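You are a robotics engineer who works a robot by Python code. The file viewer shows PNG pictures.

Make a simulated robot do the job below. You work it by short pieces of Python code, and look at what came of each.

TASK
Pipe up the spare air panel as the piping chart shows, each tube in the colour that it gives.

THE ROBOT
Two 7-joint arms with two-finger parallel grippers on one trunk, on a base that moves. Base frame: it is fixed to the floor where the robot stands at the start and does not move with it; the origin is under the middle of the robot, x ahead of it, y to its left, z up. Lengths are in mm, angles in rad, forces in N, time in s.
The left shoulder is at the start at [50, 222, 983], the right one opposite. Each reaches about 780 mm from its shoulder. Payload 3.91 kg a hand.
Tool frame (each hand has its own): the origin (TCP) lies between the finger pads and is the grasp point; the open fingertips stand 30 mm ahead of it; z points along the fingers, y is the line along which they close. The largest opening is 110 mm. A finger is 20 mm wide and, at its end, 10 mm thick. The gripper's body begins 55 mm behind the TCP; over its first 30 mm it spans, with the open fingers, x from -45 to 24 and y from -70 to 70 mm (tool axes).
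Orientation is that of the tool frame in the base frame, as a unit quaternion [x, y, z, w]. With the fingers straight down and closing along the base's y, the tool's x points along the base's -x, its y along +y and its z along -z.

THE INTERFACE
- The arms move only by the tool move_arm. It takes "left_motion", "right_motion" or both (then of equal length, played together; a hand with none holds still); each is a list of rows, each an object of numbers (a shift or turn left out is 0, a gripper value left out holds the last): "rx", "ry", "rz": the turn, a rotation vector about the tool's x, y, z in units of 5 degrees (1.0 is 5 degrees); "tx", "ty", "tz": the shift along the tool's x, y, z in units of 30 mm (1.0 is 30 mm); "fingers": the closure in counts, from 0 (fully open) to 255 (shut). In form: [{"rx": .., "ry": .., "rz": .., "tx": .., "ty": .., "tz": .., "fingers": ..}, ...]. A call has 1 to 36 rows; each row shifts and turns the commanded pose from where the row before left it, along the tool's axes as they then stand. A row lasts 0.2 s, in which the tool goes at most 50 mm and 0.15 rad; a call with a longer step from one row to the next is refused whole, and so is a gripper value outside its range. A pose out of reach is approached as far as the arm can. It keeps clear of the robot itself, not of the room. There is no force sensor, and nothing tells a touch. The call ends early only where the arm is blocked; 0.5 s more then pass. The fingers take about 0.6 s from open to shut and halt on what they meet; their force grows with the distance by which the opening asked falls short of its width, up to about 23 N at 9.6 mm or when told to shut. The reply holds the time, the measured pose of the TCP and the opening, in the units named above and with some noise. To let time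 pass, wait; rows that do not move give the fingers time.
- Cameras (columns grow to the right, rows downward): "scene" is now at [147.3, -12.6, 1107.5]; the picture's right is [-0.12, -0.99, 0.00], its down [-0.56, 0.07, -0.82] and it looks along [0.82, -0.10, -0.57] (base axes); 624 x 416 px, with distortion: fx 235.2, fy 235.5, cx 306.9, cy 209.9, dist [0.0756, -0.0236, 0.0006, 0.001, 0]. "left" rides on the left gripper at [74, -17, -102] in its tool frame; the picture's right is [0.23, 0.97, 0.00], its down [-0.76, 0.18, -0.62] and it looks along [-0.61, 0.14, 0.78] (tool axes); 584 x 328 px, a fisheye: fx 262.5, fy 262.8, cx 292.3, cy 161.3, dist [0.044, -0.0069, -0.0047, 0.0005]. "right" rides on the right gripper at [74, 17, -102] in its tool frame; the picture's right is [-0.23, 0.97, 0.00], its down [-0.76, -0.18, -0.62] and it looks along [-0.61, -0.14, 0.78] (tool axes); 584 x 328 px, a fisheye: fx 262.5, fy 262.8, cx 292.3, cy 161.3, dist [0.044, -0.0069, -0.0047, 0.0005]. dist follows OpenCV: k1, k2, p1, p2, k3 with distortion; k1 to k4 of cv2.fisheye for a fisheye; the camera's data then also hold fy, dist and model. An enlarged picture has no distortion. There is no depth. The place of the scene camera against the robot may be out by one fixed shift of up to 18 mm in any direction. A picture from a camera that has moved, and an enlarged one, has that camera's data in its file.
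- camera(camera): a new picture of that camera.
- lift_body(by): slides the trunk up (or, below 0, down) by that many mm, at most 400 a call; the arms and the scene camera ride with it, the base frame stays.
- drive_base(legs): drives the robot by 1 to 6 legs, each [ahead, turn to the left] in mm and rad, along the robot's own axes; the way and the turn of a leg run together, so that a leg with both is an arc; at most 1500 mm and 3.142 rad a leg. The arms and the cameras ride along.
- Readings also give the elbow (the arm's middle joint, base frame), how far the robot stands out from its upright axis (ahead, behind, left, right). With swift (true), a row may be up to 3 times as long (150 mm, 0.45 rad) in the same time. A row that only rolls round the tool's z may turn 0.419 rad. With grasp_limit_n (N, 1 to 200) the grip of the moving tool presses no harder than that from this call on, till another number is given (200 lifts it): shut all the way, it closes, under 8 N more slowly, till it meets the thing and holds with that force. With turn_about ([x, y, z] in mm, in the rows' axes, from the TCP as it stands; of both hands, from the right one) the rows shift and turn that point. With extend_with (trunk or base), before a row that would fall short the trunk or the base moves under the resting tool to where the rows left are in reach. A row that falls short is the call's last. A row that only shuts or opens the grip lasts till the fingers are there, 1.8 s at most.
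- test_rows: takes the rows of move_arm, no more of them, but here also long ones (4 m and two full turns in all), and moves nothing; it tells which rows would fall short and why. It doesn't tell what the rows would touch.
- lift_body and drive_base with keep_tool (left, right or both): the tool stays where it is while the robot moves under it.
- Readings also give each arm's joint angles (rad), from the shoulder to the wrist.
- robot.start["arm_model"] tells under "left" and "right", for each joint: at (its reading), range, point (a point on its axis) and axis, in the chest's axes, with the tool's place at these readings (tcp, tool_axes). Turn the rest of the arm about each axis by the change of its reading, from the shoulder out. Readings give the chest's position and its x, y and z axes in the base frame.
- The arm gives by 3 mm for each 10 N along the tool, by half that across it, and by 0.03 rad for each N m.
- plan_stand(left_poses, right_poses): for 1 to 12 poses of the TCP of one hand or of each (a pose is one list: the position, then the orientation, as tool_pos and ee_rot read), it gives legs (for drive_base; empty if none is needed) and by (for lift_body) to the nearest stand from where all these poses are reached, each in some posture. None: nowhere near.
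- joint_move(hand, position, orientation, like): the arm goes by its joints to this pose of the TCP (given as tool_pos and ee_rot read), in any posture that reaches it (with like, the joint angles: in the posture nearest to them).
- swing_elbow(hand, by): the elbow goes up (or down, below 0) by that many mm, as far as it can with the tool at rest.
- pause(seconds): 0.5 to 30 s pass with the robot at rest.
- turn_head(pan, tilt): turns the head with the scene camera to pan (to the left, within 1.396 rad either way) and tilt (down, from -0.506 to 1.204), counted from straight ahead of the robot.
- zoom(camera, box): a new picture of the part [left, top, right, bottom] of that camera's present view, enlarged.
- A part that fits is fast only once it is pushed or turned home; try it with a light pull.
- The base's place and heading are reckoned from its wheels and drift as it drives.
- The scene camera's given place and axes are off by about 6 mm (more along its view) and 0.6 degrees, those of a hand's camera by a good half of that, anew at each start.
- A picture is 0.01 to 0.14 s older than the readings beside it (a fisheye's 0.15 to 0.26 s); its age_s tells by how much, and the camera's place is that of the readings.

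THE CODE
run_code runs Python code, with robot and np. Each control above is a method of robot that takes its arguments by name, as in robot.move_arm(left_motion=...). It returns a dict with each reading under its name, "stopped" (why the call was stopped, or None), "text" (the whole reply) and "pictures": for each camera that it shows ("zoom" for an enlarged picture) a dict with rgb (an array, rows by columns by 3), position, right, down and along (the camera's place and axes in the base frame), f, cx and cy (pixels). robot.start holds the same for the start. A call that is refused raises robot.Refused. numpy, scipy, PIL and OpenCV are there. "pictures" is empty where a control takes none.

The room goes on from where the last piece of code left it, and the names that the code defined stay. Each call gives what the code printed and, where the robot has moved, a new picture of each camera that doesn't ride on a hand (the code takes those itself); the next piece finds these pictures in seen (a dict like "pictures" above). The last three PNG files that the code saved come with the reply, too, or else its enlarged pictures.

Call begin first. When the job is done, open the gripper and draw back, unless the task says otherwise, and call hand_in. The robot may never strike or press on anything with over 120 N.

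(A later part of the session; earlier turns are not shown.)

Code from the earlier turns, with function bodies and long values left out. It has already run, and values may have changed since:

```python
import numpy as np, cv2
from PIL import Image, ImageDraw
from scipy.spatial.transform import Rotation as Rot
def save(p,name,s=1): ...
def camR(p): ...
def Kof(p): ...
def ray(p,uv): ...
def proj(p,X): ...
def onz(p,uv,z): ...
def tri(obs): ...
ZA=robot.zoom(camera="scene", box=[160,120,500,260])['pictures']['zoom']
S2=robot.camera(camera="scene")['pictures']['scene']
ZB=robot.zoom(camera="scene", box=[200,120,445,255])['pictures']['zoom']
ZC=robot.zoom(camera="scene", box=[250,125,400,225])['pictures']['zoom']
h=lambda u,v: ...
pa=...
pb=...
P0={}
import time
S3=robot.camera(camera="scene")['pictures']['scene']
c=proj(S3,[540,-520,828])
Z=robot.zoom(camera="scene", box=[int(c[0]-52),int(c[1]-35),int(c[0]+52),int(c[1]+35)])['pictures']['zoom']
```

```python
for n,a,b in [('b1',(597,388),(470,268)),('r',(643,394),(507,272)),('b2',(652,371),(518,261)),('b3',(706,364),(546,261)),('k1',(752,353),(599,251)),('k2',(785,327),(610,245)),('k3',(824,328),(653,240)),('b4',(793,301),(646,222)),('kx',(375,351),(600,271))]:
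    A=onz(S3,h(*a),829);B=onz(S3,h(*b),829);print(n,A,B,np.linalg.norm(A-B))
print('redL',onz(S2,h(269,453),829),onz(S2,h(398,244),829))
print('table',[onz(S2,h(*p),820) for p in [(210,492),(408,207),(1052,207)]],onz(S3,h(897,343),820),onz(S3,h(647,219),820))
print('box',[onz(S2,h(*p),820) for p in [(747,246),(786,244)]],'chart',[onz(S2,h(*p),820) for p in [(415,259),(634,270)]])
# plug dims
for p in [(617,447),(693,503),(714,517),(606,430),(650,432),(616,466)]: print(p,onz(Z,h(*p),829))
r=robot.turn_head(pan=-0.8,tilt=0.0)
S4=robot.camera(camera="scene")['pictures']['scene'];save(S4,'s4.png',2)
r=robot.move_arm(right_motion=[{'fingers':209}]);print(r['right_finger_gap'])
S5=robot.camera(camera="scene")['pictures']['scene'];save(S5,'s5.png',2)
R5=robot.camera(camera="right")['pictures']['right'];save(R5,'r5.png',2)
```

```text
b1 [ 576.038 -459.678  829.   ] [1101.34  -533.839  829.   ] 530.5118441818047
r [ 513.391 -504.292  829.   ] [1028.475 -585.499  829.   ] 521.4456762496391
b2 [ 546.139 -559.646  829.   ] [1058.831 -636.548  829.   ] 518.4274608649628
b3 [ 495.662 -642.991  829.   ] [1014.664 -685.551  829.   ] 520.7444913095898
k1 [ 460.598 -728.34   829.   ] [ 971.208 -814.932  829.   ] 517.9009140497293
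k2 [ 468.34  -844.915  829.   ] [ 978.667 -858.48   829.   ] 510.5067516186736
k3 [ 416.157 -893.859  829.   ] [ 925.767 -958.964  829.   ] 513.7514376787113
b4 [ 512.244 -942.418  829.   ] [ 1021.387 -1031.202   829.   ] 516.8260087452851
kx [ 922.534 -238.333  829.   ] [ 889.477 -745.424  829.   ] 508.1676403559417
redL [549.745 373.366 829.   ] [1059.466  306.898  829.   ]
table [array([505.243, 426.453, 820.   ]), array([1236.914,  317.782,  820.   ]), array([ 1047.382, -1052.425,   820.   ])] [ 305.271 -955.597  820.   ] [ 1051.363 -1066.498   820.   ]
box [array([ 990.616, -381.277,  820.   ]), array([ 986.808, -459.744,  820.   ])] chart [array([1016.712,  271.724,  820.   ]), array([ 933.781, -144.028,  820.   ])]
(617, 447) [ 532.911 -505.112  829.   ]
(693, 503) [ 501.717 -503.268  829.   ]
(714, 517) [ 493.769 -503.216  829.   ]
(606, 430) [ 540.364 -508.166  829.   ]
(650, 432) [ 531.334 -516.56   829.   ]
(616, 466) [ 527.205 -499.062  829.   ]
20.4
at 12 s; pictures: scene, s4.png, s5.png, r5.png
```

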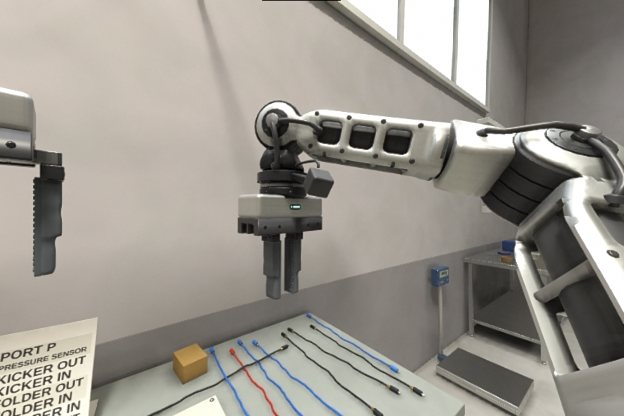

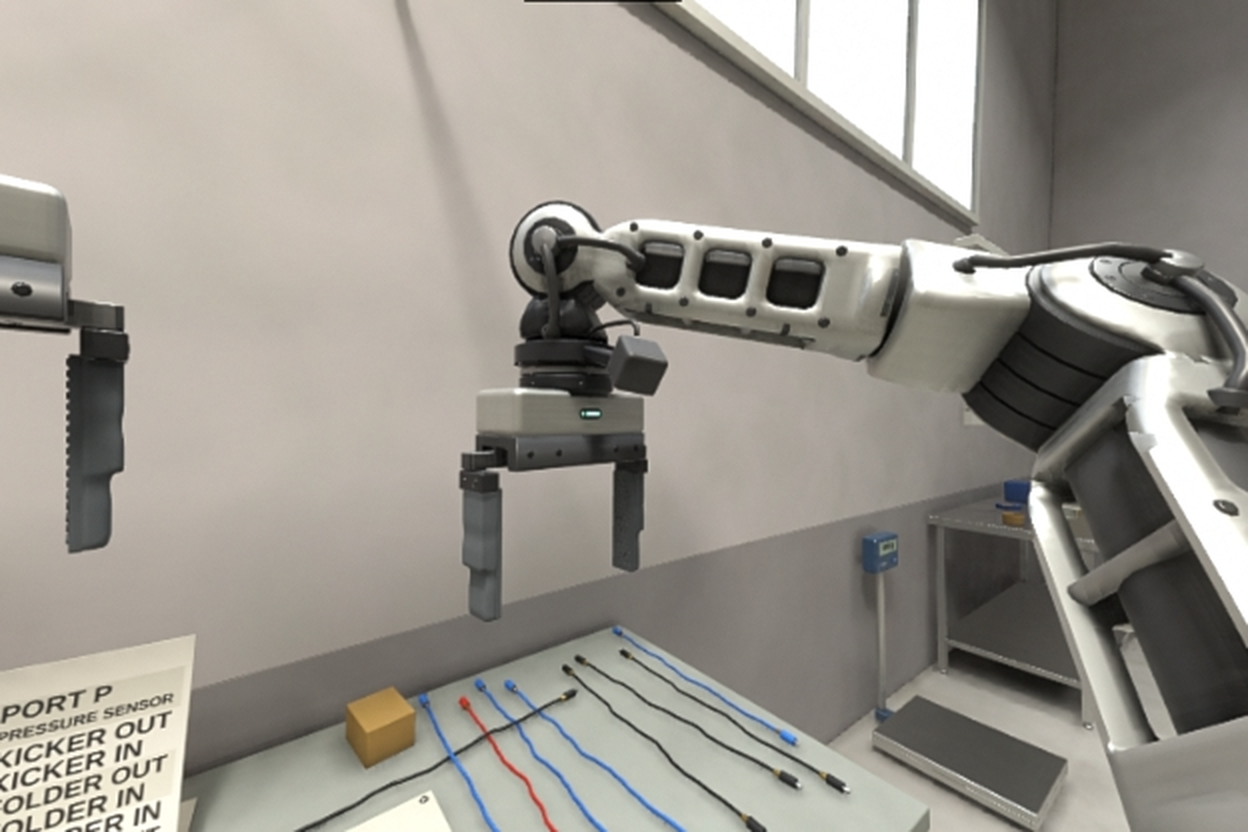

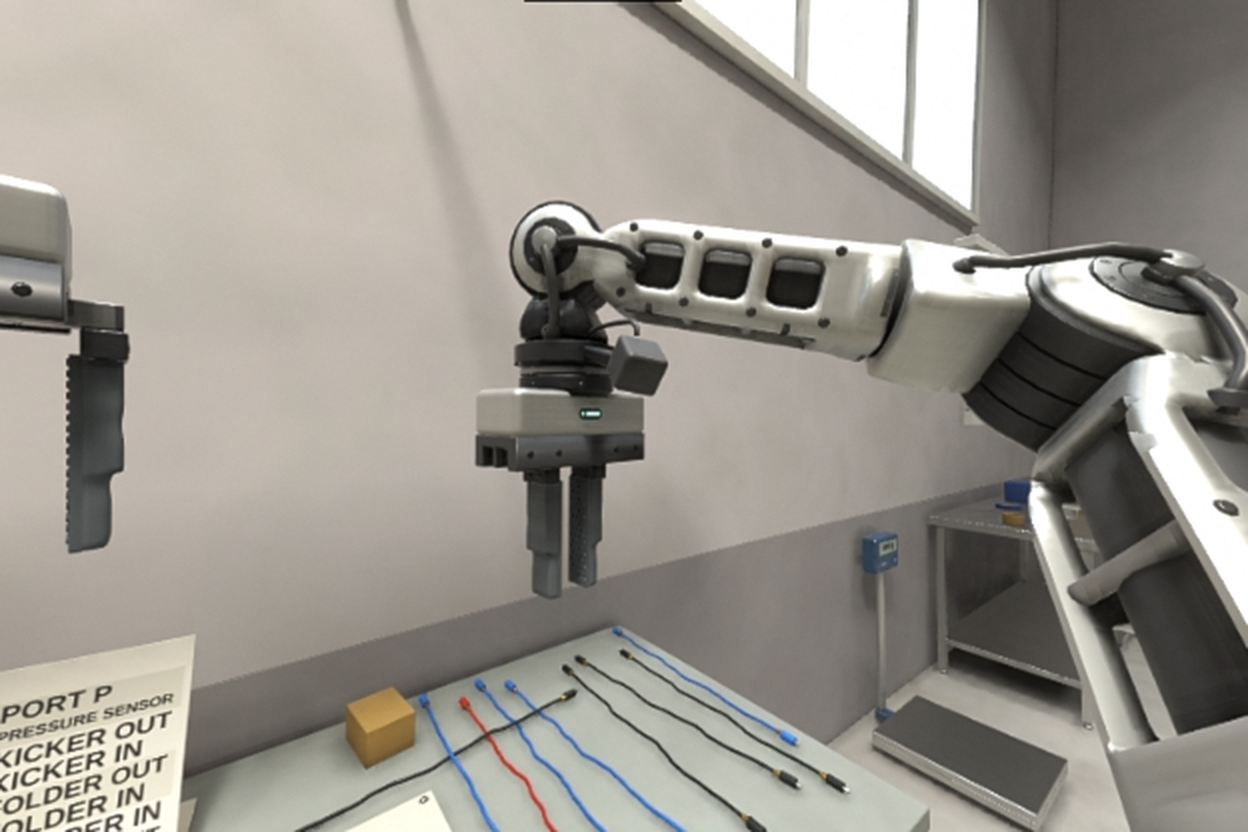

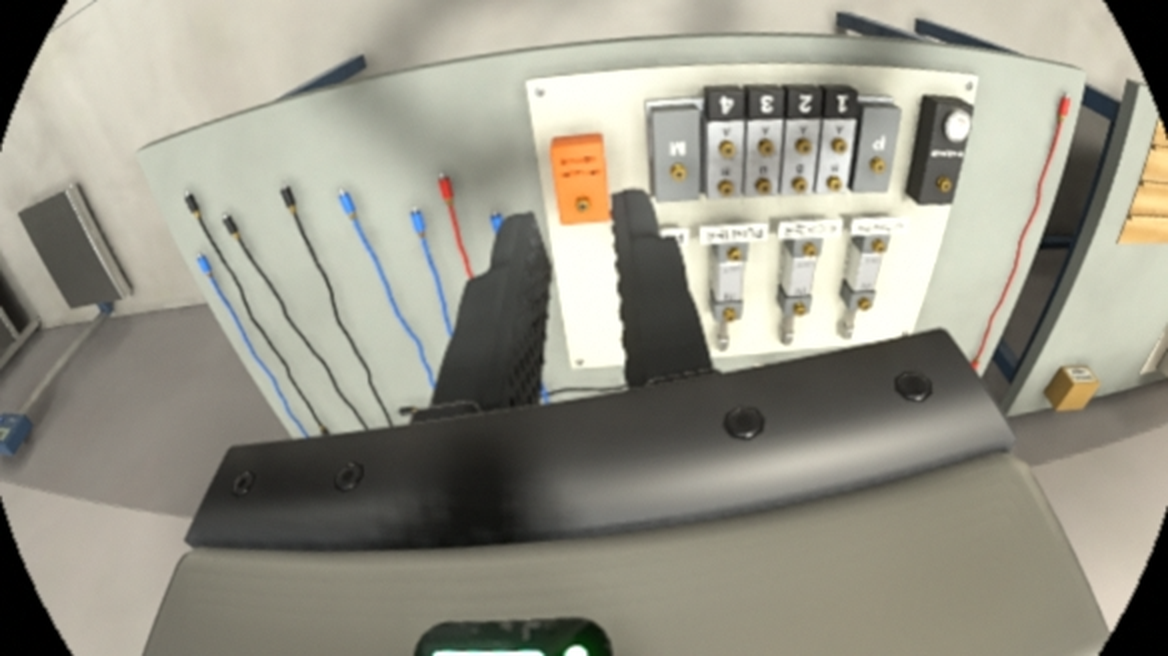

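```python
lib2 = r'''
AM=robot.start['arm_model']
ST={}
def upd(r):
    for k,v in r.items():
        if k not in('pictures',): ST[k]=v
    return r
def T_of(p,R):
    T=np.eye(4);T[:3,:3]=R;T[:3,3]=p;return T
def tool(hd,r=None):
    r=r or ST
    return T_of(r[hd+'_tool_pos'],Rot.from_quat(r[hd+'_ee_rot']).as_matrix())
def chest(r=None):
    r=r or ST
    R=np.array(r['chest axes']).T;u,s,vt=np.linalg.svd(R)
    return T_of(r['chest position'],u@vt)
def unit(v): v=np.array(v,float);return v/np.linalg.norm(v)
def rodr(a,t):
    K=np.array([[0,-a[2],a[1]],[a[2],0,-a[0]],[-a[1],a[0],0]]);return np.eye(3)+np.sin(t)*K+(1-np.cos(t))*K@K
_M={}
for hd in('left','right'):
    m=AM[hd];R=np.array(m['tool_axes']).T;u,s,vt=np.linalg.svd(R)
    _M[hd]=dict(at=np.array(m['at']),rg=np.array(m['range']),pt=np.array(m['point']),ax=np.array([unit(a) for a in m['axis']]),T=T_of(m['tcp'],u@vt))
def fk(hd,q,full=False):
    m=_M[hd];R=np.eye(3);t=np.zeros(3);P=[];A=[]
    for i in range(7):
        P.append(R@m['pt'][i]+t);A.append(R@m['ax'][i])
        Ri=rodr(m['ax'][i],q[i]-m['at'][i]);t=t+R@(m['pt'][i]-Ri@m['pt'][i]);R=R@Ri
    T=T_of(t,R)@m['T']
    return (T,np.array(P),np.array(A)) if full else T
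def ik(hd,Tc,q0,it=60,mg=0.03,pull=0.0):
    m=_M[hd];q=np.array(q0,float);lo=m['rg'][:,0]+mg;hi=m['rg'][:,1]-mg;mid=(lo+hi)/2
    for k in range(it):
        T,P,A=fk(hd,q,True)
        e=np.r_[(Tc[:3,3]-T[:3,3])/300,Rot.from_matrix(Tc[:3,:3]@T[:3,:3].T).as_rotvec()]
        if np.linalg.norm(e)<1e-3 and (pull==0 or k>it*0.6): break
        J=np.vstack([np.cross(A,T[:3,3]-P).T/300,A.T])
        w=np.ones(7)
        for rep in range(2):
            Jw=J*w;Ji=Jw.T@np.linalg.inv(Jw@Jw.T+1e-3*np.eye(6));dq=w*(Ji@e)
            if pull and k<it*0.6:
                x=(q-mid)/(hi-lo)*2; dq+=w*((np.eye(7)-Ji@Jw)@(-pull*x**5))
            b=((q<=lo+1e-6)&(dq<0))|((q>=hi-1e-6)&(dq>0))
            if not b.any():break
            w[b]=0
        n=np.abs(dq).max()
        if n>0.4:dq*=0.4/n
        q=np.clip(q+dq,lo,hi)
    T=fk(hd,q);e=np.r_[(Tc[:3,3]-T[:3,3])/300,Rot.from_matrix(Tc[:3,:3]@T[:3,:3].T).as_rotvec()]
    return q,np.linalg.norm(e)
def margin(hd,q):
    rg=_M[hd]['rg'];return float(np.min(np.minimum(q-rg[:,0],rg[:,1]-q)))
def iks(hd,Tw,C=None,n=14,seed=0):
    C=chest() if C is None else C
    Tc=np.linalg.inv(C)@Tw;rg=_M[hd]['rg'];rs=np.random.RandomState(seed);out=[]
    for i in range(n):
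        q0=np.array(ST[hd+'_joint angles']) if i==0 else rg[:,0]+(0.1+0.8*rs.rand(7))*(rg[:,1]-rg[:,0])
        q,e=ik(hd,Tc,q0,pull=0.5)
        if e<4e-3 and not any(np.abs(q-o[0]).max()<0.25 for o in out):
            el=(C@np.r_[fk(hd,q,True)[1][3],1])[:3];out.append((q,margin(hd,q),el))
    return sorted(out,key=lambda o:-o[1])
def frame(z,xh):
    z=unit(z);x=np.array(xh,float);x=unit(x-z*(x@z));return np.array([x,np.cross(z,x),z]).T
def rows_for(T0,Ts,v=30,w=0.12,about=None):
    # straight moves through poses Ts ; v mm/row, w rad/row ; 'about' = tool point that goes straight
    rows=[];Tp=T0.copy();a=np.zeros(3) if about is None else np.array(about,float)
    for T1 in Ts:
        Ta=Tp.copy();rv=Rot.from_matrix(Ta[:3,:3].T@T1[:3,:3]).as_rotvec()
        pa=Ta[:3,3]+Ta[:3,:3]@a;pb=T1[:3,3]+T1[:3,:3]@a
        n=max(1,int(np.ceil(max(np.linalg.norm(pb-pa)/v,np.linalg.norm(T1[:3,3]-Ta[:3,3])/v,np.linalg.norm(rv)/w))))
        for i in range(1,n+1):
            R=Ta[:3,:3]@Rot.from_rotvec(rv*i/n).as_matrix();Tn=T_of(pa+(pb-pa)*i/n-R@a,R)
            D=np.linalg.inv(Tp)@Tn;r=Rot.from_matrix(D[:3,:3]).as_rotvec()/np.radians(5);t=D[:3,3]/30
            rows.append(dict(rx=float(r[0]),ry=float(r[1]),rz=float(r[2]),tx=float(t[0]),ty=float(t[1]),tz=float(t[2])));Tp=Tn
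    return rows
def perr(hd,T):
    C=tool(hd);return (T[:3,3]-C[:3,3]),np.degrees(np.linalg.norm(Rot.from_matrix(T[:3,:3]@C[:3,:3].T).as_rotvec()))
def cnt(gap): return float(np.clip(255*(1-gap/110.),0,255))
def grip(hd,gap,**k):
    r=upd(robot.move_arm(**{hd+'_motion':[{'fingers':round(cnt(gap))}]},**k));return r[hd+'_finger_gap']
def cam(c):
    r=upd(robot.camera(camera=c));p=r['pictures'][c]
    if c!='scene':p['T']=tool(c)
    return p
def zoomat(c,X,w=104,p=None):
    p=p or cam(c);u,v=proj(p,X);H,W=p['rgb'].shape[:2];hh=w*H/W
    l=int(np.clip(u-w/2,0,W-w));t=int(np.clip(v-hh/2,0,H-hh))
    z=upd(robot.zoom(camera=c,box=[l,t,int(l+w),int(t+hh)]))['pictures']['zoom']
    if c!='scene':z['T']=tool(c)
    return z
def look(X):
    C=chest();d=C[:3,:3].T@(np.array(X)-C[:3,3])-np.array([60,0,120.])
    pan=np.arctan2(d[1],d[0]);tilt=np.arctan2(-d[2],np.hypot(d[0],d[1]))
    return upd(robot.turn_head(pan=float(np.clip(pan,-1.39,1.39)),tilt=float(np.clip(tilt,-0.5,1.2))))
def status():
    for hd in('left','right'):
        T=tool(hd);print(hd,T[:3,3],'z',T[:3,2],'x',T[:3,0],'gap',ST[hd+'_finger_gap'],'q',ST[hd+'_joint angles'],'el',ST[hd+'_elbow'])
    print('base',ST['robot x, y, heading'],'chest',ST['chest position'],'trunk',ST['trunk travel left (down, up)'],'clock',ST['clock'])
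'''
open('lib2.py','w').write(lib2); exec(lib2)
upd(r)
for hd in('left','right'):
    print((chest()@fk(hd,ST[hd+'_joint angles']))-tool(hd))
print(repr(r['left_ee_rot']),repr(r['left_tool_pos']),r['text'])
look([910,-550,825])
Zx=zoomat('scene',[930,-600,825],104);save(Zx,'z.png',2)
print(robot.camera(camera='scene').keys())
```

```text
[[ 0.    -0.001 -0.    -0.   ]
 [-0.001 -0.     0.     0.086]
 [ 0.     0.     0.     0.509]
 [ 0.     0.     0.     0.   ]]
[[-0.    -0.001  0.001  0.517]
 [-0.001 -0.    -0.002 -0.171]
 [-0.001 -0.002  0.     0.875]
 [ 0.     0.     0.     0.   ]]
[0.0, 1.0, 0.0, 0.0] [403.5, -16.1, 1365.7] clock: 11.7
left_tool_pos: [403.5, -16.1, 1365.7]
left_ee_rot: [0.0, 1.0, 0.0, 0.0]
left_finger_gap: 109.9
left_joint angles: [2.353, -0.019, -1.59, 0.876, 2.238, -2.016, 1.044]
left_elbow: [259.7, 196.1, 1418.1]
right_tool_pos: [365.7, -288.7, 1301.4]
right_ee_rot: [0.001, 1.0, 0.0, 0.0]
right_finger_gap: 20.4
right_joint angles: [-0.258, 2.356, 0.714, 1.649, -0.775, 1.773, -2.585]
right_elbow: [122.7, -426.5, 1423.2]
right joints allow a turn about the tool's z of: [5.76, -0.524]
trunk travel left (down, up): [-455.0, 27.0]
robot x, y, heading: [1.3, 3.0, 0.003]
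stands out: [450.0, 293.0, 293.0, 498.0]
chest position: [0.7, -0.5, 1211.9]
chest axes: [[1.0, 0.0, 0.0], [0.0, 1.0, 0.0], [0.0, 0.0, 1.0]]
head pan, tilt: [-0.799, -0.002]
dict_keys(['stopped', 'text', 'taken', 'pictures'])
at 13 s; pictures: scene, z.png
```

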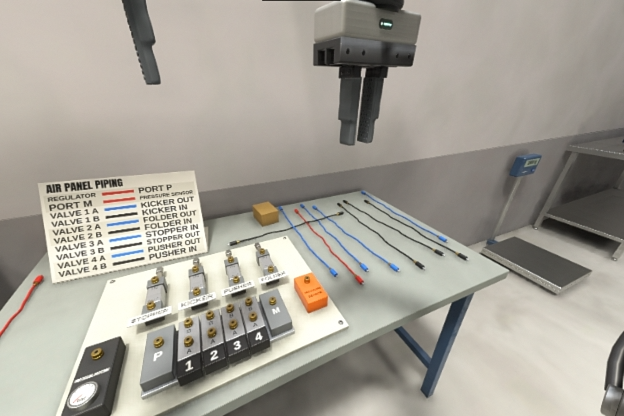

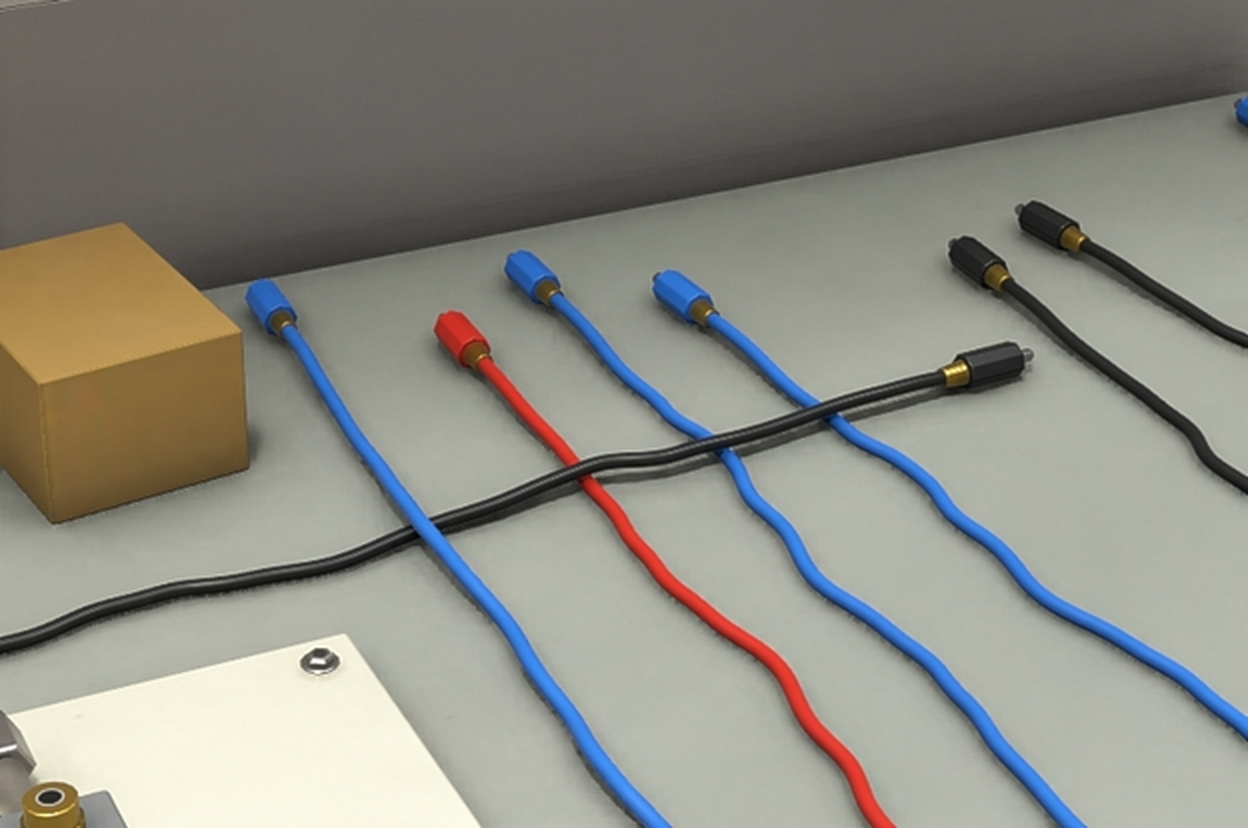

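```python
lib3 = r'''
def play(mot,**k):
    n=max(len(v) for v in mot.values())
    for hd in mot: mot[hd]=mot[hd]+[{'tx':0.0}]*(n-len(mot[hd]))
    for i in range(0,n,36):
        r=upd(robot.move_arm(**{hd+'_motion':v[i:i+36] for hd,v in mot.items()},**k))
        if r['stopped']:
            print('STOPPED:',r['stopped']);return False
    return True
def go(hd,Ts,v=30,w=0.12,about=None,fix=0,quiet=False,**k):
    if isinstance(Ts,np.ndarray) and Ts.ndim==2: Ts=[Ts]
    ok=play({hd:rows_for(tool(hd),Ts,v,w,about)},**k)
    for i in range(fix):
        e,a=perr(hd,Ts[-1])
        if not ok or (np.linalg.norm(e)<0.5 and a<0.3) or np.linalg.norm(e)>15:break
        ok=play({hd:rows_for(tool(hd),Ts[-1:],v,w)})
    e,a=perr(hd,Ts[-1])
    if not quiet or not ok or np.linalg.norm(e)>4: print(hd,'err',e,round(a,2),'q',ST[hd+'_joint angles'])
    return ok
def test(hd,Ts,v=30,w=0.12,about=None):
    if isinstance(Ts,np.ndarray) and Ts.ndim==2: Ts=[Ts]
    rows=rows_for(tool(hd),Ts,v,w,about)
    if len(rows)>36: rows=rows_for(tool(hd),Ts,v*3,w*3,about)
    return robot.test_rows(**{hd+'_motion':rows})['text']
def jmove(hd,T,like=None):
    k={} if like is None else {'like':[float(x) for x in like]}
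    r=upd(robot.joint_move(hand=hd,position=[float(x) for x in T[:3,3]],orientation=[float(x) for x in Rot.from_matrix(T[:3,:3]).as_quat()],**k))
    e,a=perr(hd,T);print('jmove',hd,r['stopped'],e,round(a,2),ST[hd+'_joint angles'],ST[hd+'_elbow']);return not r['stopped']
def shift(T,d):
    T=T.copy();T[:3,3]+=d;return T
def drive(legs,**k):
    r=upd(robot.drive_base(legs=[[float(a),float(b)] for a,b in legs],**k));print('drive',r['stopped'],r['robot x, y, heading'],r['stands out']);return r
def trunk(z,**k):
    by=z-ST['chest position'][2]
    lo,hi=ST['trunk travel left (down, up)'];by=float(np.clip(by,max(lo,-400),min(hi,400)))
    r=upd(robot.lift_body(by=by,**k));print('trunk',r['stopped'],r['chest position']);return r
'''
open('lib3.py','w').write(lib3); exec(lib3)
drive([[110,0],[0,-0.14]])
look([620,-110,880]); status()
```

```text
drive None [109.5, 0.5, -0.135] [450.0, 293.0, 293.0, 499.0]
left [ 509.1  -70.7 1365.8] z [ 0.002 -0.    -1.   ] x [-0.991  0.134 -0.002] gap 109.9 q [2.351, -0.019, -1.59, 0.876, 2.236, -2.014, 1.045] el [396.0, 158.0, 1417.6]
right [ 434.1 -336.3 1301.7] z [-0.    -0.004 -1.   ] x [-0.99   0.138 -0.   ] gap 20.4 q [-0.258, 2.354, 0.714, 1.651, -0.775, 1.772, -2.585] el [173.3, -438.2, 1422.0]
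base [109.5, 0.5, -0.137] chest [111.1, -0.8, 1210.7] trunk [-453.0, 29.0] clock 16.5
at 16 s; pictures: scene
```

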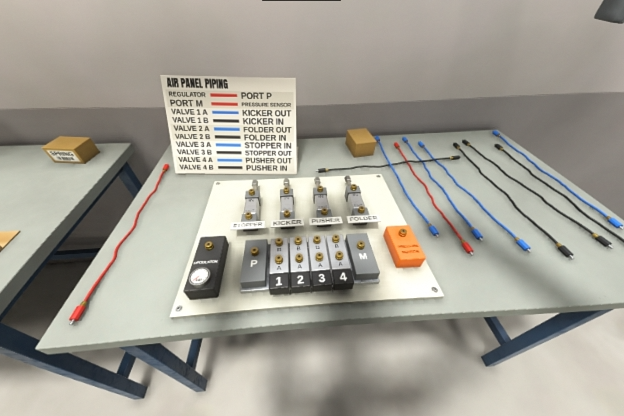

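```python
lib4 = r'''
from scipy import ndimage as ndi
from scipy.optimize import least_squares
def ortho(p,X,e1,e2,half,res):
    n=int(round(half/res));g=np.arange(-n,n+1)*res
    G=np.array(X)[None,None]+g[None,:,None]*np.array(e1)[None,None]+g[:,None,None]*np.array(e2)[None,None]
    uv=proj(p,G.reshape(-1,3)).reshape(len(g),len(g),2).astype(np.float32)
    im=cv2.remap(p['rgb'],uv[...,0],uv[...,1],cv2.INTER_CUBIC,borderValue=(128,128,128))
    return im,g
def findhole(p,X,search=10):
    # resample the top plane of the port; look for dark disc (r~3.4) in light ring in brass ring
    H,W=p['rgb'].shape[:2];u,v=proj(p,X)
    if not(12<u<W-12 and 12<v<H-12) or (np.array(X)-p['position'])@p['along']<20:return None
    res=0.25;im,g=ortho(p,X,[1,0,0],[0,1,0],search+10,res);im=im.astype(np.float32)
    k=np.arange(-32,33)*res;r=np.hypot(k[None],k[:,None])
    def ring(a,b):
        m=np.clip((r-a)/res+.5,0,1)*np.clip((b-r)/res+.5,0,1);return (m/m.sum()).astype(np.float32)
    L=im.mean(2);Y=(im[...,0]+im[...,1])/2-im[...,2]
    f=lambda a,m:cv2.filter2D(a,-1,m)
    cL,rL=f(L,ring(-1,3.0)),f(L,ring(3.7,4.8));y=f(Y,ring(5.6,7.6));cy=f(Y,ring(-1,4.2))
    sc=(rL-cL)+0.7*(y-np.abs(cy));sc[(y<15)|(rL-cL<10)]=-1
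    sc[np.hypot(g[None],g[:,None])>search]=-1
    i,j=np.unravel_index(sc.argmax(),sc.shape)
    if sc[i,j]<45:return None
    x,y_=g[j],g[i]
    for it in range(3):
        rr=np.hypot(g[None]-x,g[:,None]-y_);w=np.clip((rL[i,j]+cL[i,j])/2+0.15*(rL[i,j]-cL[i,j])-L,0,0.3*(rL[i,j]-cL[i,j]))*(rr<4.3)
        x,y_=(w*g[None]).sum()/w.sum(),(w*g[:,None]).sum()/w.sum()
    Xn=np.array(X)+[x,y_,0];return proj(p,Xn),float(sc[i,j]),Xn
def mark(p,pts,s=2,col=(0,255,0),im=None,r=5):
    im=im or Image.fromarray(p['rgb']).resize((int(p['rgb'].shape[1]*s),int(p['rgb'].shape[0]*s)),Image.BICUBIC)
    d=ImageDraw.Draw(im)
    for uv in pts:
        u,v=(np.array(uv)+.5)*s-.5;d.line([u-r,v,u+r,v],fill=col);d.line([u,v-r,u,v+r],fill=col)
    return im
'''
open('lib4.py','w').write(lib4); exec(lib4)
NAMES=[k for k in P0 if k[0]!='c' and k!='bluetip']
PORT={k:np.r_[P0[k][:2],882.] for k in NAMES}
t=time.time()
z=zoomat('scene',[640,-110,880],180);print(time.time()-t)
pts=[]
for k in NAMES:
    f=findhole(z,PORT[k],14)
    if f: pts.append(f[0]);print(k,round(f[1]),f[2]-PORT[k])
mark(z,pts).save('z.png')
```

```text
1.866943597793579
P 100 [ 2.7   -0.501  0.   ]
1A 134 [ 1.43 -0.62  0.  ]
2A 139 [ 0.533 -0.134  0.   ]
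3A 136 [-0.098  0.126  0.   ]
4A 133 [0.787 0.083 0.   ]
1B 109 [-1.414 -0.408  0.   ]
2B 126 [-2.419  0.594  0.   ]
3B 134 [-1.721  0.921  0.   ]
4B 129 [-1.099  1.071  0.   ]
M 128 [0.165 0.824 0.   ]
SO 121 [ 2.201 -0.136  0.   ]
KO 114 [ 1.47  -0.268  0.   ]
PO 92 [ 0.734 -0.013  0.   ]
FO 103 [0.539 0.741 0.   ]
SI 113 [ 4.138 -0.049  0.   ]
KI 119 [ 3.077 -0.001  0.   ]
PI 103 [0.449 0.735 0.   ]
FI 104 [1.781 0.12  0.   ]
at 16 s; pictures: z.png
```

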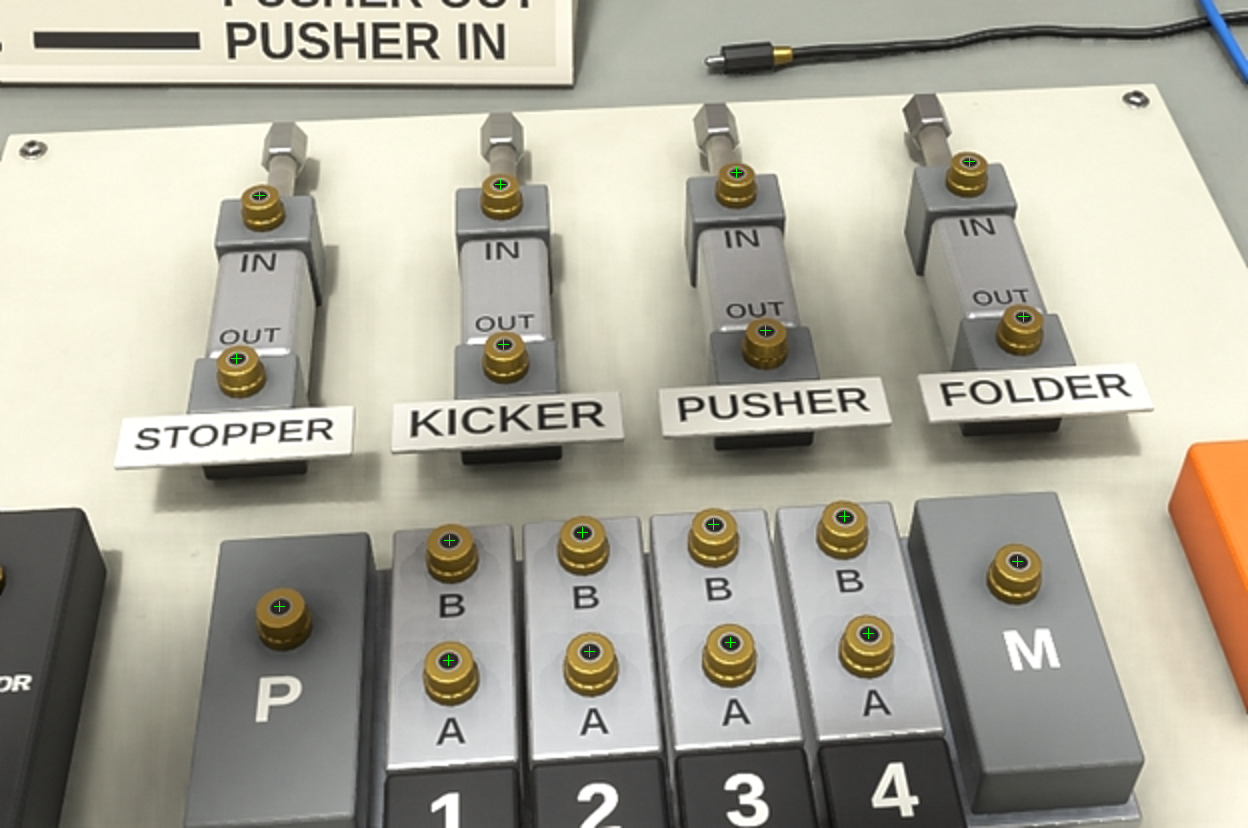

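```python
TH=-0.137
def dirv(az): a=TH+np.radians(az);return np.array([np.cos(a),np.sin(a),0])
UP=np.array([0,0,1.])
def pan(u,v,z): return np.r_[(np.array([540,-98,0])+v*dirv(0)+u*dirv(-90))[:2],z]
def topan(X): d=np.array(X)-[540,-98,0];return np.array([d@dirv(-90),d@dirv(0),d[2]])
GP=np.array([-5,0,24.])
def Rins(az,g=40):
    g=np.radians(g);d=dirv(az);return frame(np.sin(g)*d-np.cos(g)*UP,-np.cos(g)*d-np.sin(g)*UP)
def Tat(X,R,pt=GP): return T_of(np.array(X)-R@pt,R)
t=time.time()
for cz in (1000,1100,1200):
  C=chest().copy();C[2,3]=cz
  for k in ('2A','KO','KI','FI','SI'):
    s=''
    for az in (-30,0,30,60,90,120,150):
        o=iks('right',Tat(PORT[k]+[0,0,18],Rins(az)),C,n=5)
        s+=' %4d:%s'%(az,('%.2f'%o[0][1]) if o else ' -- ')
    print(cz,k,s)
print(time.time()-t)
```

```text
1000 2A   -30: --     0: --    30: --    60:0.08   90:0.54  120:0.64  150:0.26
1000 KO   -30: --     0: --    30: --    60:0.30   90:0.70  120: --   150: -- 
1000 KI   -30: --     0: --    30: --    60:0.46   90: --   120: --   150: -- 
1000 FI   -30: --     0:0.03   30:0.03   60:0.67   90: --   120: --   150: -- 
1000 SI   -30: --     0: --    30: --    60: --    90: --   120: --   150: -- 
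1100 2A   -30: --     0: --    30: --    60:0.04   90:0.56  120:0.74  150:0.37
1100 KO   -30:0.16    0: --    30: --    60:0.18   90:0.71  120: --   150: -- 
1100 KI   -30: --     0: --    30:0.61   60:0.53   90: --   120: --   150: -- 
1100 FI   -30: --     0:0.77   30:0.11   60:0.70   90: --   120: --   150: -- 
1100 SI   -30: --     0: --    30: --    60: --    90: --   120: --   150: -- 
1200 2A   -30: --     0: --    30:0.43   60:0.26   90:0.64  120:0.81  150:0.43
1200 KO   -30:0.23    0:0.58   30:0.77   60:0.30   90:0.64  120: --   150: -- 
1200 KI   -30: --     0:0.38   30:0.55   60:0.41   90: --   120: --   150: -- 
1200 FI   -30:0.65    0:0.03   30:0.21   60:0.47   90: --   120: --   150: -- 
1200 SI   -30: --     0: --    30:0.15   60: --    90: --   120: --   150: -- 
16.819758415222168
at 16 s; pictures: none, as the robot has not moved
```

```python
for hd in('left','right'):
    T,P,A=fk(hd,np.zeros(7),True);print(T);print(np.c_[P,A])
```

```text
[[  -1.       0.      -0.      49.963]
 [   0.       1.      -0.     222.269]
 [   0.      -0.      -1.    -775.604]
 [   0.       0.       0.       1.   ]]
[[  50.     157.8      0.       0.      -1.       0.   ]
 [  50.     222.2      0.       1.       0.      -0.   ]
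 [  49.995  222.271  -89.248    0.       0.       1.   ]
 [  69.975  222.298 -297.62    -0.      -1.       0.   ]
 [  49.969  222.267 -389.836    0.       0.       1.   ]
 [  49.934  222.295 -585.604   -0.      -1.       0.   ]
 [  49.999  222.245 -640.604    0.       0.       1.   ]]
[[  -1.       0.      -0.      50.044]
 [   0.       1.       0.    -222.128]
 [   0.       0.      -1.    -775.639]
 [   0.       0.       0.       1.   ]]
[[  50.    -157.8      0.       0.      -1.       0.   ]
 [  50.    -222.2      0.      -1.       0.       0.   ]
 [  50.018 -222.169  -89.302    0.       0.      -1.   ]
 [  69.989 -222.213 -297.614   -0.      -1.      -0.   ]
 [  49.95  -222.2   -389.793   -0.       0.      -1.   ]
 [  49.992 -222.188 -585.639   -0.      -1.      -0.   ]
 [  50.035 -222.15  -640.639   -0.       0.      -1.   ]]
at 16 s; pictures: none, as the robot has not moved
```

```python
lib5 = r'''
import warnings; warnings.filterwarnings('ignore')
TH=-0.137
UP=np.array([0,0,1.])
def wrap(a): return (a+np.pi)%(2*np.pi)-np.pi
def aik(hd,Tw,C=None,n=120):
    C=chest() if C is None else C
    T=np.linalg.inv(C)@Tw;s=1 if hd=='left' else -1;S=np.array([50,222.2*s,0]);rg=_M[hd]['rg']
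    W=T[:3,3]-190*T[:3,2];w=W-S;d=np.linalg.norm(w)
    a=np.array([20,0,-297.62]);b=np.array([-20,0,-288.0]);la,lb=np.linalg.norm(a),np.linalg.norm(b)
    c=(d*d-la*la-lb*lb)/(2*la*lb)
    if abs(c)>=1:return np.zeros((0,7)),np.zeros(0),np.zeros((0,3))
    q4=np.arccos(c)+np.arctan2(20,297.62)+np.arctan2(20,288.)
    Re=Rot.from_rotvec([0,-q4,0]);w0=a+Re.apply(b);u=w/d;u0=unit(w0)
    ax=np.cross(u0,u);R0=Rot.from_rotvec(unit(ax)*np.arctan2(np.linalg.norm(ax),u0@u))
    Rs=Rot.from_rotvec(np.linspace(-np.pi,np.pi,n,endpoint=False)[:,None]*u)*R0
    e=Rs.as_euler('YXZ');Rw=(Rs*Re).inv()*Rot.from_matrix(T[:3,:3]@np.diag([-1,1,-1.]));f=Rw.as_euler('ZYZ')
    el=(Rs.apply(a)+S)@C[:3,:3].T+C[:3,3];Q=[];E=[]
    for e_ in(e,np.c_[e[:,0]+np.pi,np.pi-e[:,1],e[:,2]+np.pi]):
        for f_ in(f,np.c_[f[:,0]+np.pi,-f[:,1],f[:,2]+np.pi]):
            Q.append(wrap(np.c_[-e_[:,0],s*e_[:,1],s*e_[:,2],np.full(n,q4),s*f_[:,0],-f_[:,1],s*f_[:,2]]));E.append(el)
    Q=np.vstack(Q);E=np.vstack(E);m=np.minimum(Q-rg[:,0],rg[:,1]-Q).min(1)
    ok=(m>0)&(((E-C[:3,3])@C[:3,1])*s>170)
    o=np.argsort(-m[ok]);return Q[ok][o],m[ok][o],E[ok][o]
def best(hd,Tw,C=None,zmin=960,br=None):
    Q,m,E=aik(hd,Tw,C);ok=E[:,2]>zmin
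    if br is not None: ok&=np.sign(Q[:,5])==br
    return (Q[ok][0],m[ok][0],E[ok][0]) if ok.any() else None
def dirv(az): a=TH+np.radians(az);return np.array([np.cos(a),np.sin(a),0])
def pan(u,v,z): return np.r_[(np.array([540,-98,0])+v*dirv(0)+u*dirv(-90))[:2],z]
def topan(X): d=np.array(X)-[540,-98,0];return np.array([d@dirv(-90),d@dirv(0),d[2]])
GP=np.array([-5,0,24.])
def Rins(az,g=40):
    g=np.radians(g);d=dirv(az);return frame(np.sin(g)*d-np.cos(g)*UP,-np.cos(g)*d-np.sin(g)*UP)
def Rpick(az,g=40):
    g=np.radians(g);d=dirv(az);return frame(np.cos(g)*d-np.sin(g)*UP,np.sin(g)*d+np.cos(g)*UP)
def Tat(X,R,pt=GP): return T_of(np.array(X)-R@pt,R)
'''
open('lib5.py','w').write(lib5); exec(lib5)
Tt=Tat(PORT['KO'],Rins(60));q,m,e=best('right',Tt);print(q,m,e,np.abs(chest()@fk('right',q)-Tt).max())
for cz in (1050,1150,1235):
  C=chest().copy();C[2,3]=cz
  for k in ('1A','4A','2B','SO','KO','FO','SI','KI','PI','FI'):
    s=''
    for az in (-60,-30,0,30,60,90,120,150):
        o=[best('right',Tat(PORT[k]+[0,0,18],Rins(az)),C,br=b) for b in(1,-1)]
        s+=' %4d:%s'%(az,'/'.join(('%2d'%(x[1]*100)) if x else '--' for x in o))
    print(cz,k,s)
```

```text
[ 1.209  0.389 -1.553  1.24   1.463 -0.668 -0.267] 0.7903396729464696 [ 379.591 -357.43  1110.793] 0.15539649582410675
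1050 1A   -60:--/--  -30:30/30    0:52/52   30:39/39   60:45/48   90:54/75  120:79/66  150:42/35
1050 4A   -60:42/42  -30:40/40    0:20/20   30:18/18   60:14/37   90:68/68  120:66/56  150:37/32
1050 2B   -60: 2/ 2  -30:43/43    0:56/56   30:49/49   60: 7/63   90:70/89  120:65/56  150:17/15
1050 SO   -60:--/--  -30:--/--    0:--/--   30:49/49   60:23/57   90:41/41  120:--/--  150:--/--
1050 KO   -60:--/--  -30:34/34    0:60/60   30:73/80   60:29/86   90:71/70  120:--/--  150:--/--
1050 FO   -60:44/44  -30:59/59    0:68/68   30:23/77   60:58/95   90:67/58  120:--/--  150:--/--
1050 SI   -60:--/--  -30:--/--    0:--/--   30:--/--   60:--/--   90:--/--  120:--/--  150:--/--
1050 KI   -60:--/--  -30:--/--    0:44/44   30:29/61   60:53/55   90:--/--  120:--/--  150:--/--
1050 PI   -60:--/--  -30:47/47    0:74/74   30:13/87   60:67/76   90:--/--  120:--/--  150:--/--
1050 FI   -60:41/41  -30:70/70    0:78/92   30: 8/107   60:71/71   90:--/--  120:--/--  150:--/--
1150 1A   -60:--/--  -30:27/27    0:51/51   30:43/44   60:53/53   90:55/79  120:78/77  150:46/45
1150 4A   -60:40/32  -30:44/44    0:25/25   30:24/24   60:11/42   90:72/72  120:76/68  150:47/43
1150 2B   -60:--/--  -30:42/42    0:55/61   30:48/54   60:24/68   90:76/99  120:74/66  150:21/21
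1150 SO   -60:--/--  -30:--/--    0:--/--   30:47/47   60:24/55   90:37/37  120:--/--  150:--/--
1150 KO   -60:--/--  -30:33/33    0:56/59   30:69/79   60:28/84   90:68/68  120:--/--  150:--/--
1150 FO   -60:48/48  -30:60/64    0:53/72   30:38/81   60:66/106   90:76/68  120:--/--  150:--/--
1150 SI   -60:--/--  -30:--/--    0:--/--   30:--/--   60:--/--   90:--/--  120:--/--  150:--/--
1150 KI   -60:--/--  -30:--/--    0:41/41   30:36/58   60:51/51   90:--/--  120:--/--  150:--/--
1150 PI   -60:--/--  -30:45/45    0:70/72   30:17/84   60:69/69   90:--/--  120:--/--  150:--/--
1150 FI   -60:35/35  -30:67/74    0:71/97   30:28/105   60:62/62   90:--/--  120:--/--  150:--/--
1235 1A   -60:--/--  -30:29/29    0:40/52   30:18/58   60:51/66   90:66/92  120:72/72  150:38/38
1235 4A   -60:38/30  -30:43/43    0:19/40   30:17/39   60:44/56   90:85/85  120:81/75  150:53/51
1235 2B   -60:--/--  -30:42/42    0:37/66   30:24/67   60:37/81   90:86/94  120:68/68  150:--/--
1235 SO   -60:--/--  -30:--/--    0:--/--   30:43/43   60:30/49   90:--/--  120:--/--  150:--/--
1235 KO   -60:--/--  -30:--/--    0:47/56   30:53/74   60:46/78   90:58/58  120:--/--  150:--/--
1235 FO   -60:53/53  -30:48/70    0:34/85   30:50/94   60:80/114   90:62/62  120:--/--  150:--/--
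1235 SI   -60:--/--  -30:--/--    0:--/--   30:--/--   60:--/--   90:--/--  120:--/--  150:--/--
1235 KI   -60:--/--  -30:--/--    0:33/33   30:30/50   60:--/--   90:--/--  120:--/--  150:--/--
1235 PI   -60:--/--  -30:35/35    0:62/65   30:16/77   60:38/38   90:--/--  120:--/--  150:--/--
1235 FI   -60:--/--  -30:59/67    0:61/90   30:34/97   60:19/19   90:--/--  120:--/--  150:--/--
at 16 s; pictures: none, as the robot has not moved
```

```python
TL=Tat(pan(-260,30,1170),Rins(-60,25));TR=Tat(pan(220,30,1130),Rins(60,25))
for hd,T in(('left',TL),('right',TR)):
    for br in (1,-1): print(hd,br,best(hd,T,br=br))
jmove('left',TL,best('left',TL,br=-1)[0])
jmove('right',TR,best('right',TR,br=-1)[0])
grip('right',110)
save(cam('left'),'l.png');save(cam('right'),'r.png');status()
```

```text
left 1 (array([-0.621,  2.215,  0.803,  1.738, -0.853,  1.163,  2.645]), np.float64(0.3503330142380787), array([ 343.322,  422.884, 1357.363]))
left -1 (array([ 2.22 ,  1.031, -1.915,  1.738,  2.083, -1.329, -0.374]), np.float64(0.6503345112959684), array([ 362.064,  436.831, 1307.585]))
right 1 (array([-0.644,  2.124,  0.724,  1.758, -0.907,  1.121,  2.557]), np.float64(0.4414782630432268), array([ 208.135, -487.09 , 1335.81 ]))
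right -1 (array([ 2.065,  1.145, -1.828,  1.758,  1.992, -1.331, -0.451]), np.float64(0.6762901410728215), array([ 219.242, -505.578, 1272.887]))
jmove left None [-0.205  1.358 -0.062] 0.21 [2.126, 1.042, -1.791, 1.74, 2.032, -1.372, -0.347] [367.6, 438.9, 1293.2]
jmove right None [ 0.569 -0.223 -1.762] 0.24 [2.075, 1.145, -1.843, 1.759, 1.995, -1.326, -0.452] [219.3, -503.8, 1274.0]
left [ 599.7  168.2 1190.1] z [ 0.159 -0.387 -0.908] x [-0.343  0.841 -0.418] gap 109.9 q [2.138, 1.042, -1.81, 1.742, 2.039, -1.365, -0.349] el [366.8, 436.8, 1298.1]
right [ 530.2 -331.3 1151.5] z [ 0.257  0.332 -0.907] x [-0.559 -0.715 -0.42 ] gap 109.8 q [2.073, 1.145, -1.841, 1.758, 1.993, -1.326, -0.452] el [219.3, -503.8, 1274.0]
base [109.5, 0.5, -0.137] chest [110.2, 0.2, 1212.5] trunk [-453.0, 29.0] clock 25.4
at 25 s; pictures: scene, l.png, r.png
```

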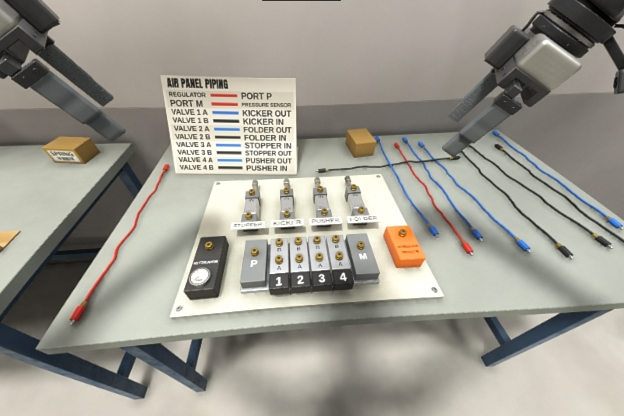

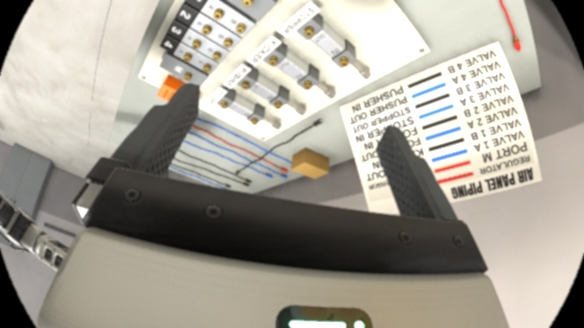

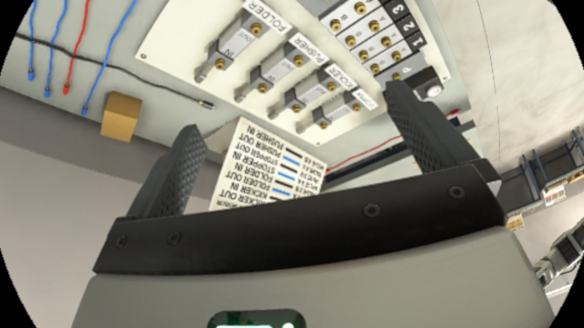

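```python
CAMP={'left':np.array([74,-17,-102.]),'right':np.array([74,17,-102.])}
OBS=[]
def viewpose(hd,X,az,g,dist):
    R=Rins(az,g);d=unit(np.array([-0.36,-0.1*(1 if hd=='right' else -1),0.93]))
    return Tat(X,R,CAMP[hd]+d*dist)
def observe(c,X,w,search=9):
    z=zoomat(c,X,w);n=0;det={}
    for k in NAMES:
        f=findhole(z,PORT[k],search)
        if f and f[1]>70: det[k]=f[0]
    OBS.append((c,z,det));return z,det
views=[((60,90),60,10,290),((30,60),90,15,260),((0,40),115,20,260),((80,170),75,5,250),((-20,170),45,20,270),((0,80),20,10,280),((120,100),0,15,260),((170,40),30,0,250),((-100,40),60,20,270)]
ims=[]
for (u,v),az,g,d in views:
    X=pan(u,v,882);T=viewpose('right',X,az,g,d)
    ok=go('right',T,v=45,w=0.14);upd(robot.pause(seconds=0.5))
    z,det=observe('right',X,260);print(T[:3,3],len(det));ims.append(mark(z,det.values(),1))
    if not ok:break
def mosaic(ims,nc,name):
    w=max(i.width for i in ims);h_=max(i.height for i in ims);M=Image.new('RGB',(w*nc,h_*((len(ims)+nc-1)//nc)))
    for i,m in enumerate(ims):M.paste(m,(w*(i%nc),h_*(i//nc)))
    M.save(name)
mosaic(ims,3,'m.png')
```

```text
right err [-1.794 -1.776  2.018] 0.2 q [1.871, 0.648, -1.941, 1.653, 1.817, -1.197, -0.115]
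[ 575.506 -208.776 1041.318] 1
right err [ 0.602  1.749 -0.106] 0.42 q [1.745, 0.642, -1.868, 1.578, 1.888, -1.173, -0.721]
[ 579.002 -188.951 1011.494] 2
right err [-0.301 -0.421 -1.672] 0.64 q [1.656, 0.52, -1.785, 1.351, 2.019, -1.312, -1.262]
[ 590.499 -169.021 1006.228] 2
right err [0.851 0.775 2.207] 0.32 q [1.709, 0.307, -1.937, 0.918, 1.939, -1.33, -0.766]
[ 679.651 -222.325 1010.107] 1
right err [-0.769  0.695 -1.181] 0.2 q [1.799, 0.401, -1.979, 1.419, 1.773, -0.955, 0.18]
[ 647.431 -137.205 1013.719] 0
right err [ 2.274 -0.81   0.904] 0.23 q [1.974, 0.337, -2.061, 1.709, 1.773, -1.084, 0.925]
[ 564.574 -109.51  1032.804] 0
right err [-0.863  0.705 -1.006] 0.32 q [2.021, 0.574, -2.21, 1.819, 1.606, -1.011, 1.18]
[ 569.637 -214.195 1011.494] 0
right err [-1.819 -1.669  1.979] 0.16 q [1.97, 0.712, -2.154, 1.723, 1.833, -1.229, 0.353]
[ 538.781 -270.469 1011.979] 0
right err [-0.489  1.031  0.019] 0.24 q [1.874, 0.368, -1.988, 1.819, 1.651, -0.89, 0.37]
[ 541.011  -55.469 1013.719] 0
at 43 s; pictures: scene, m.png
```

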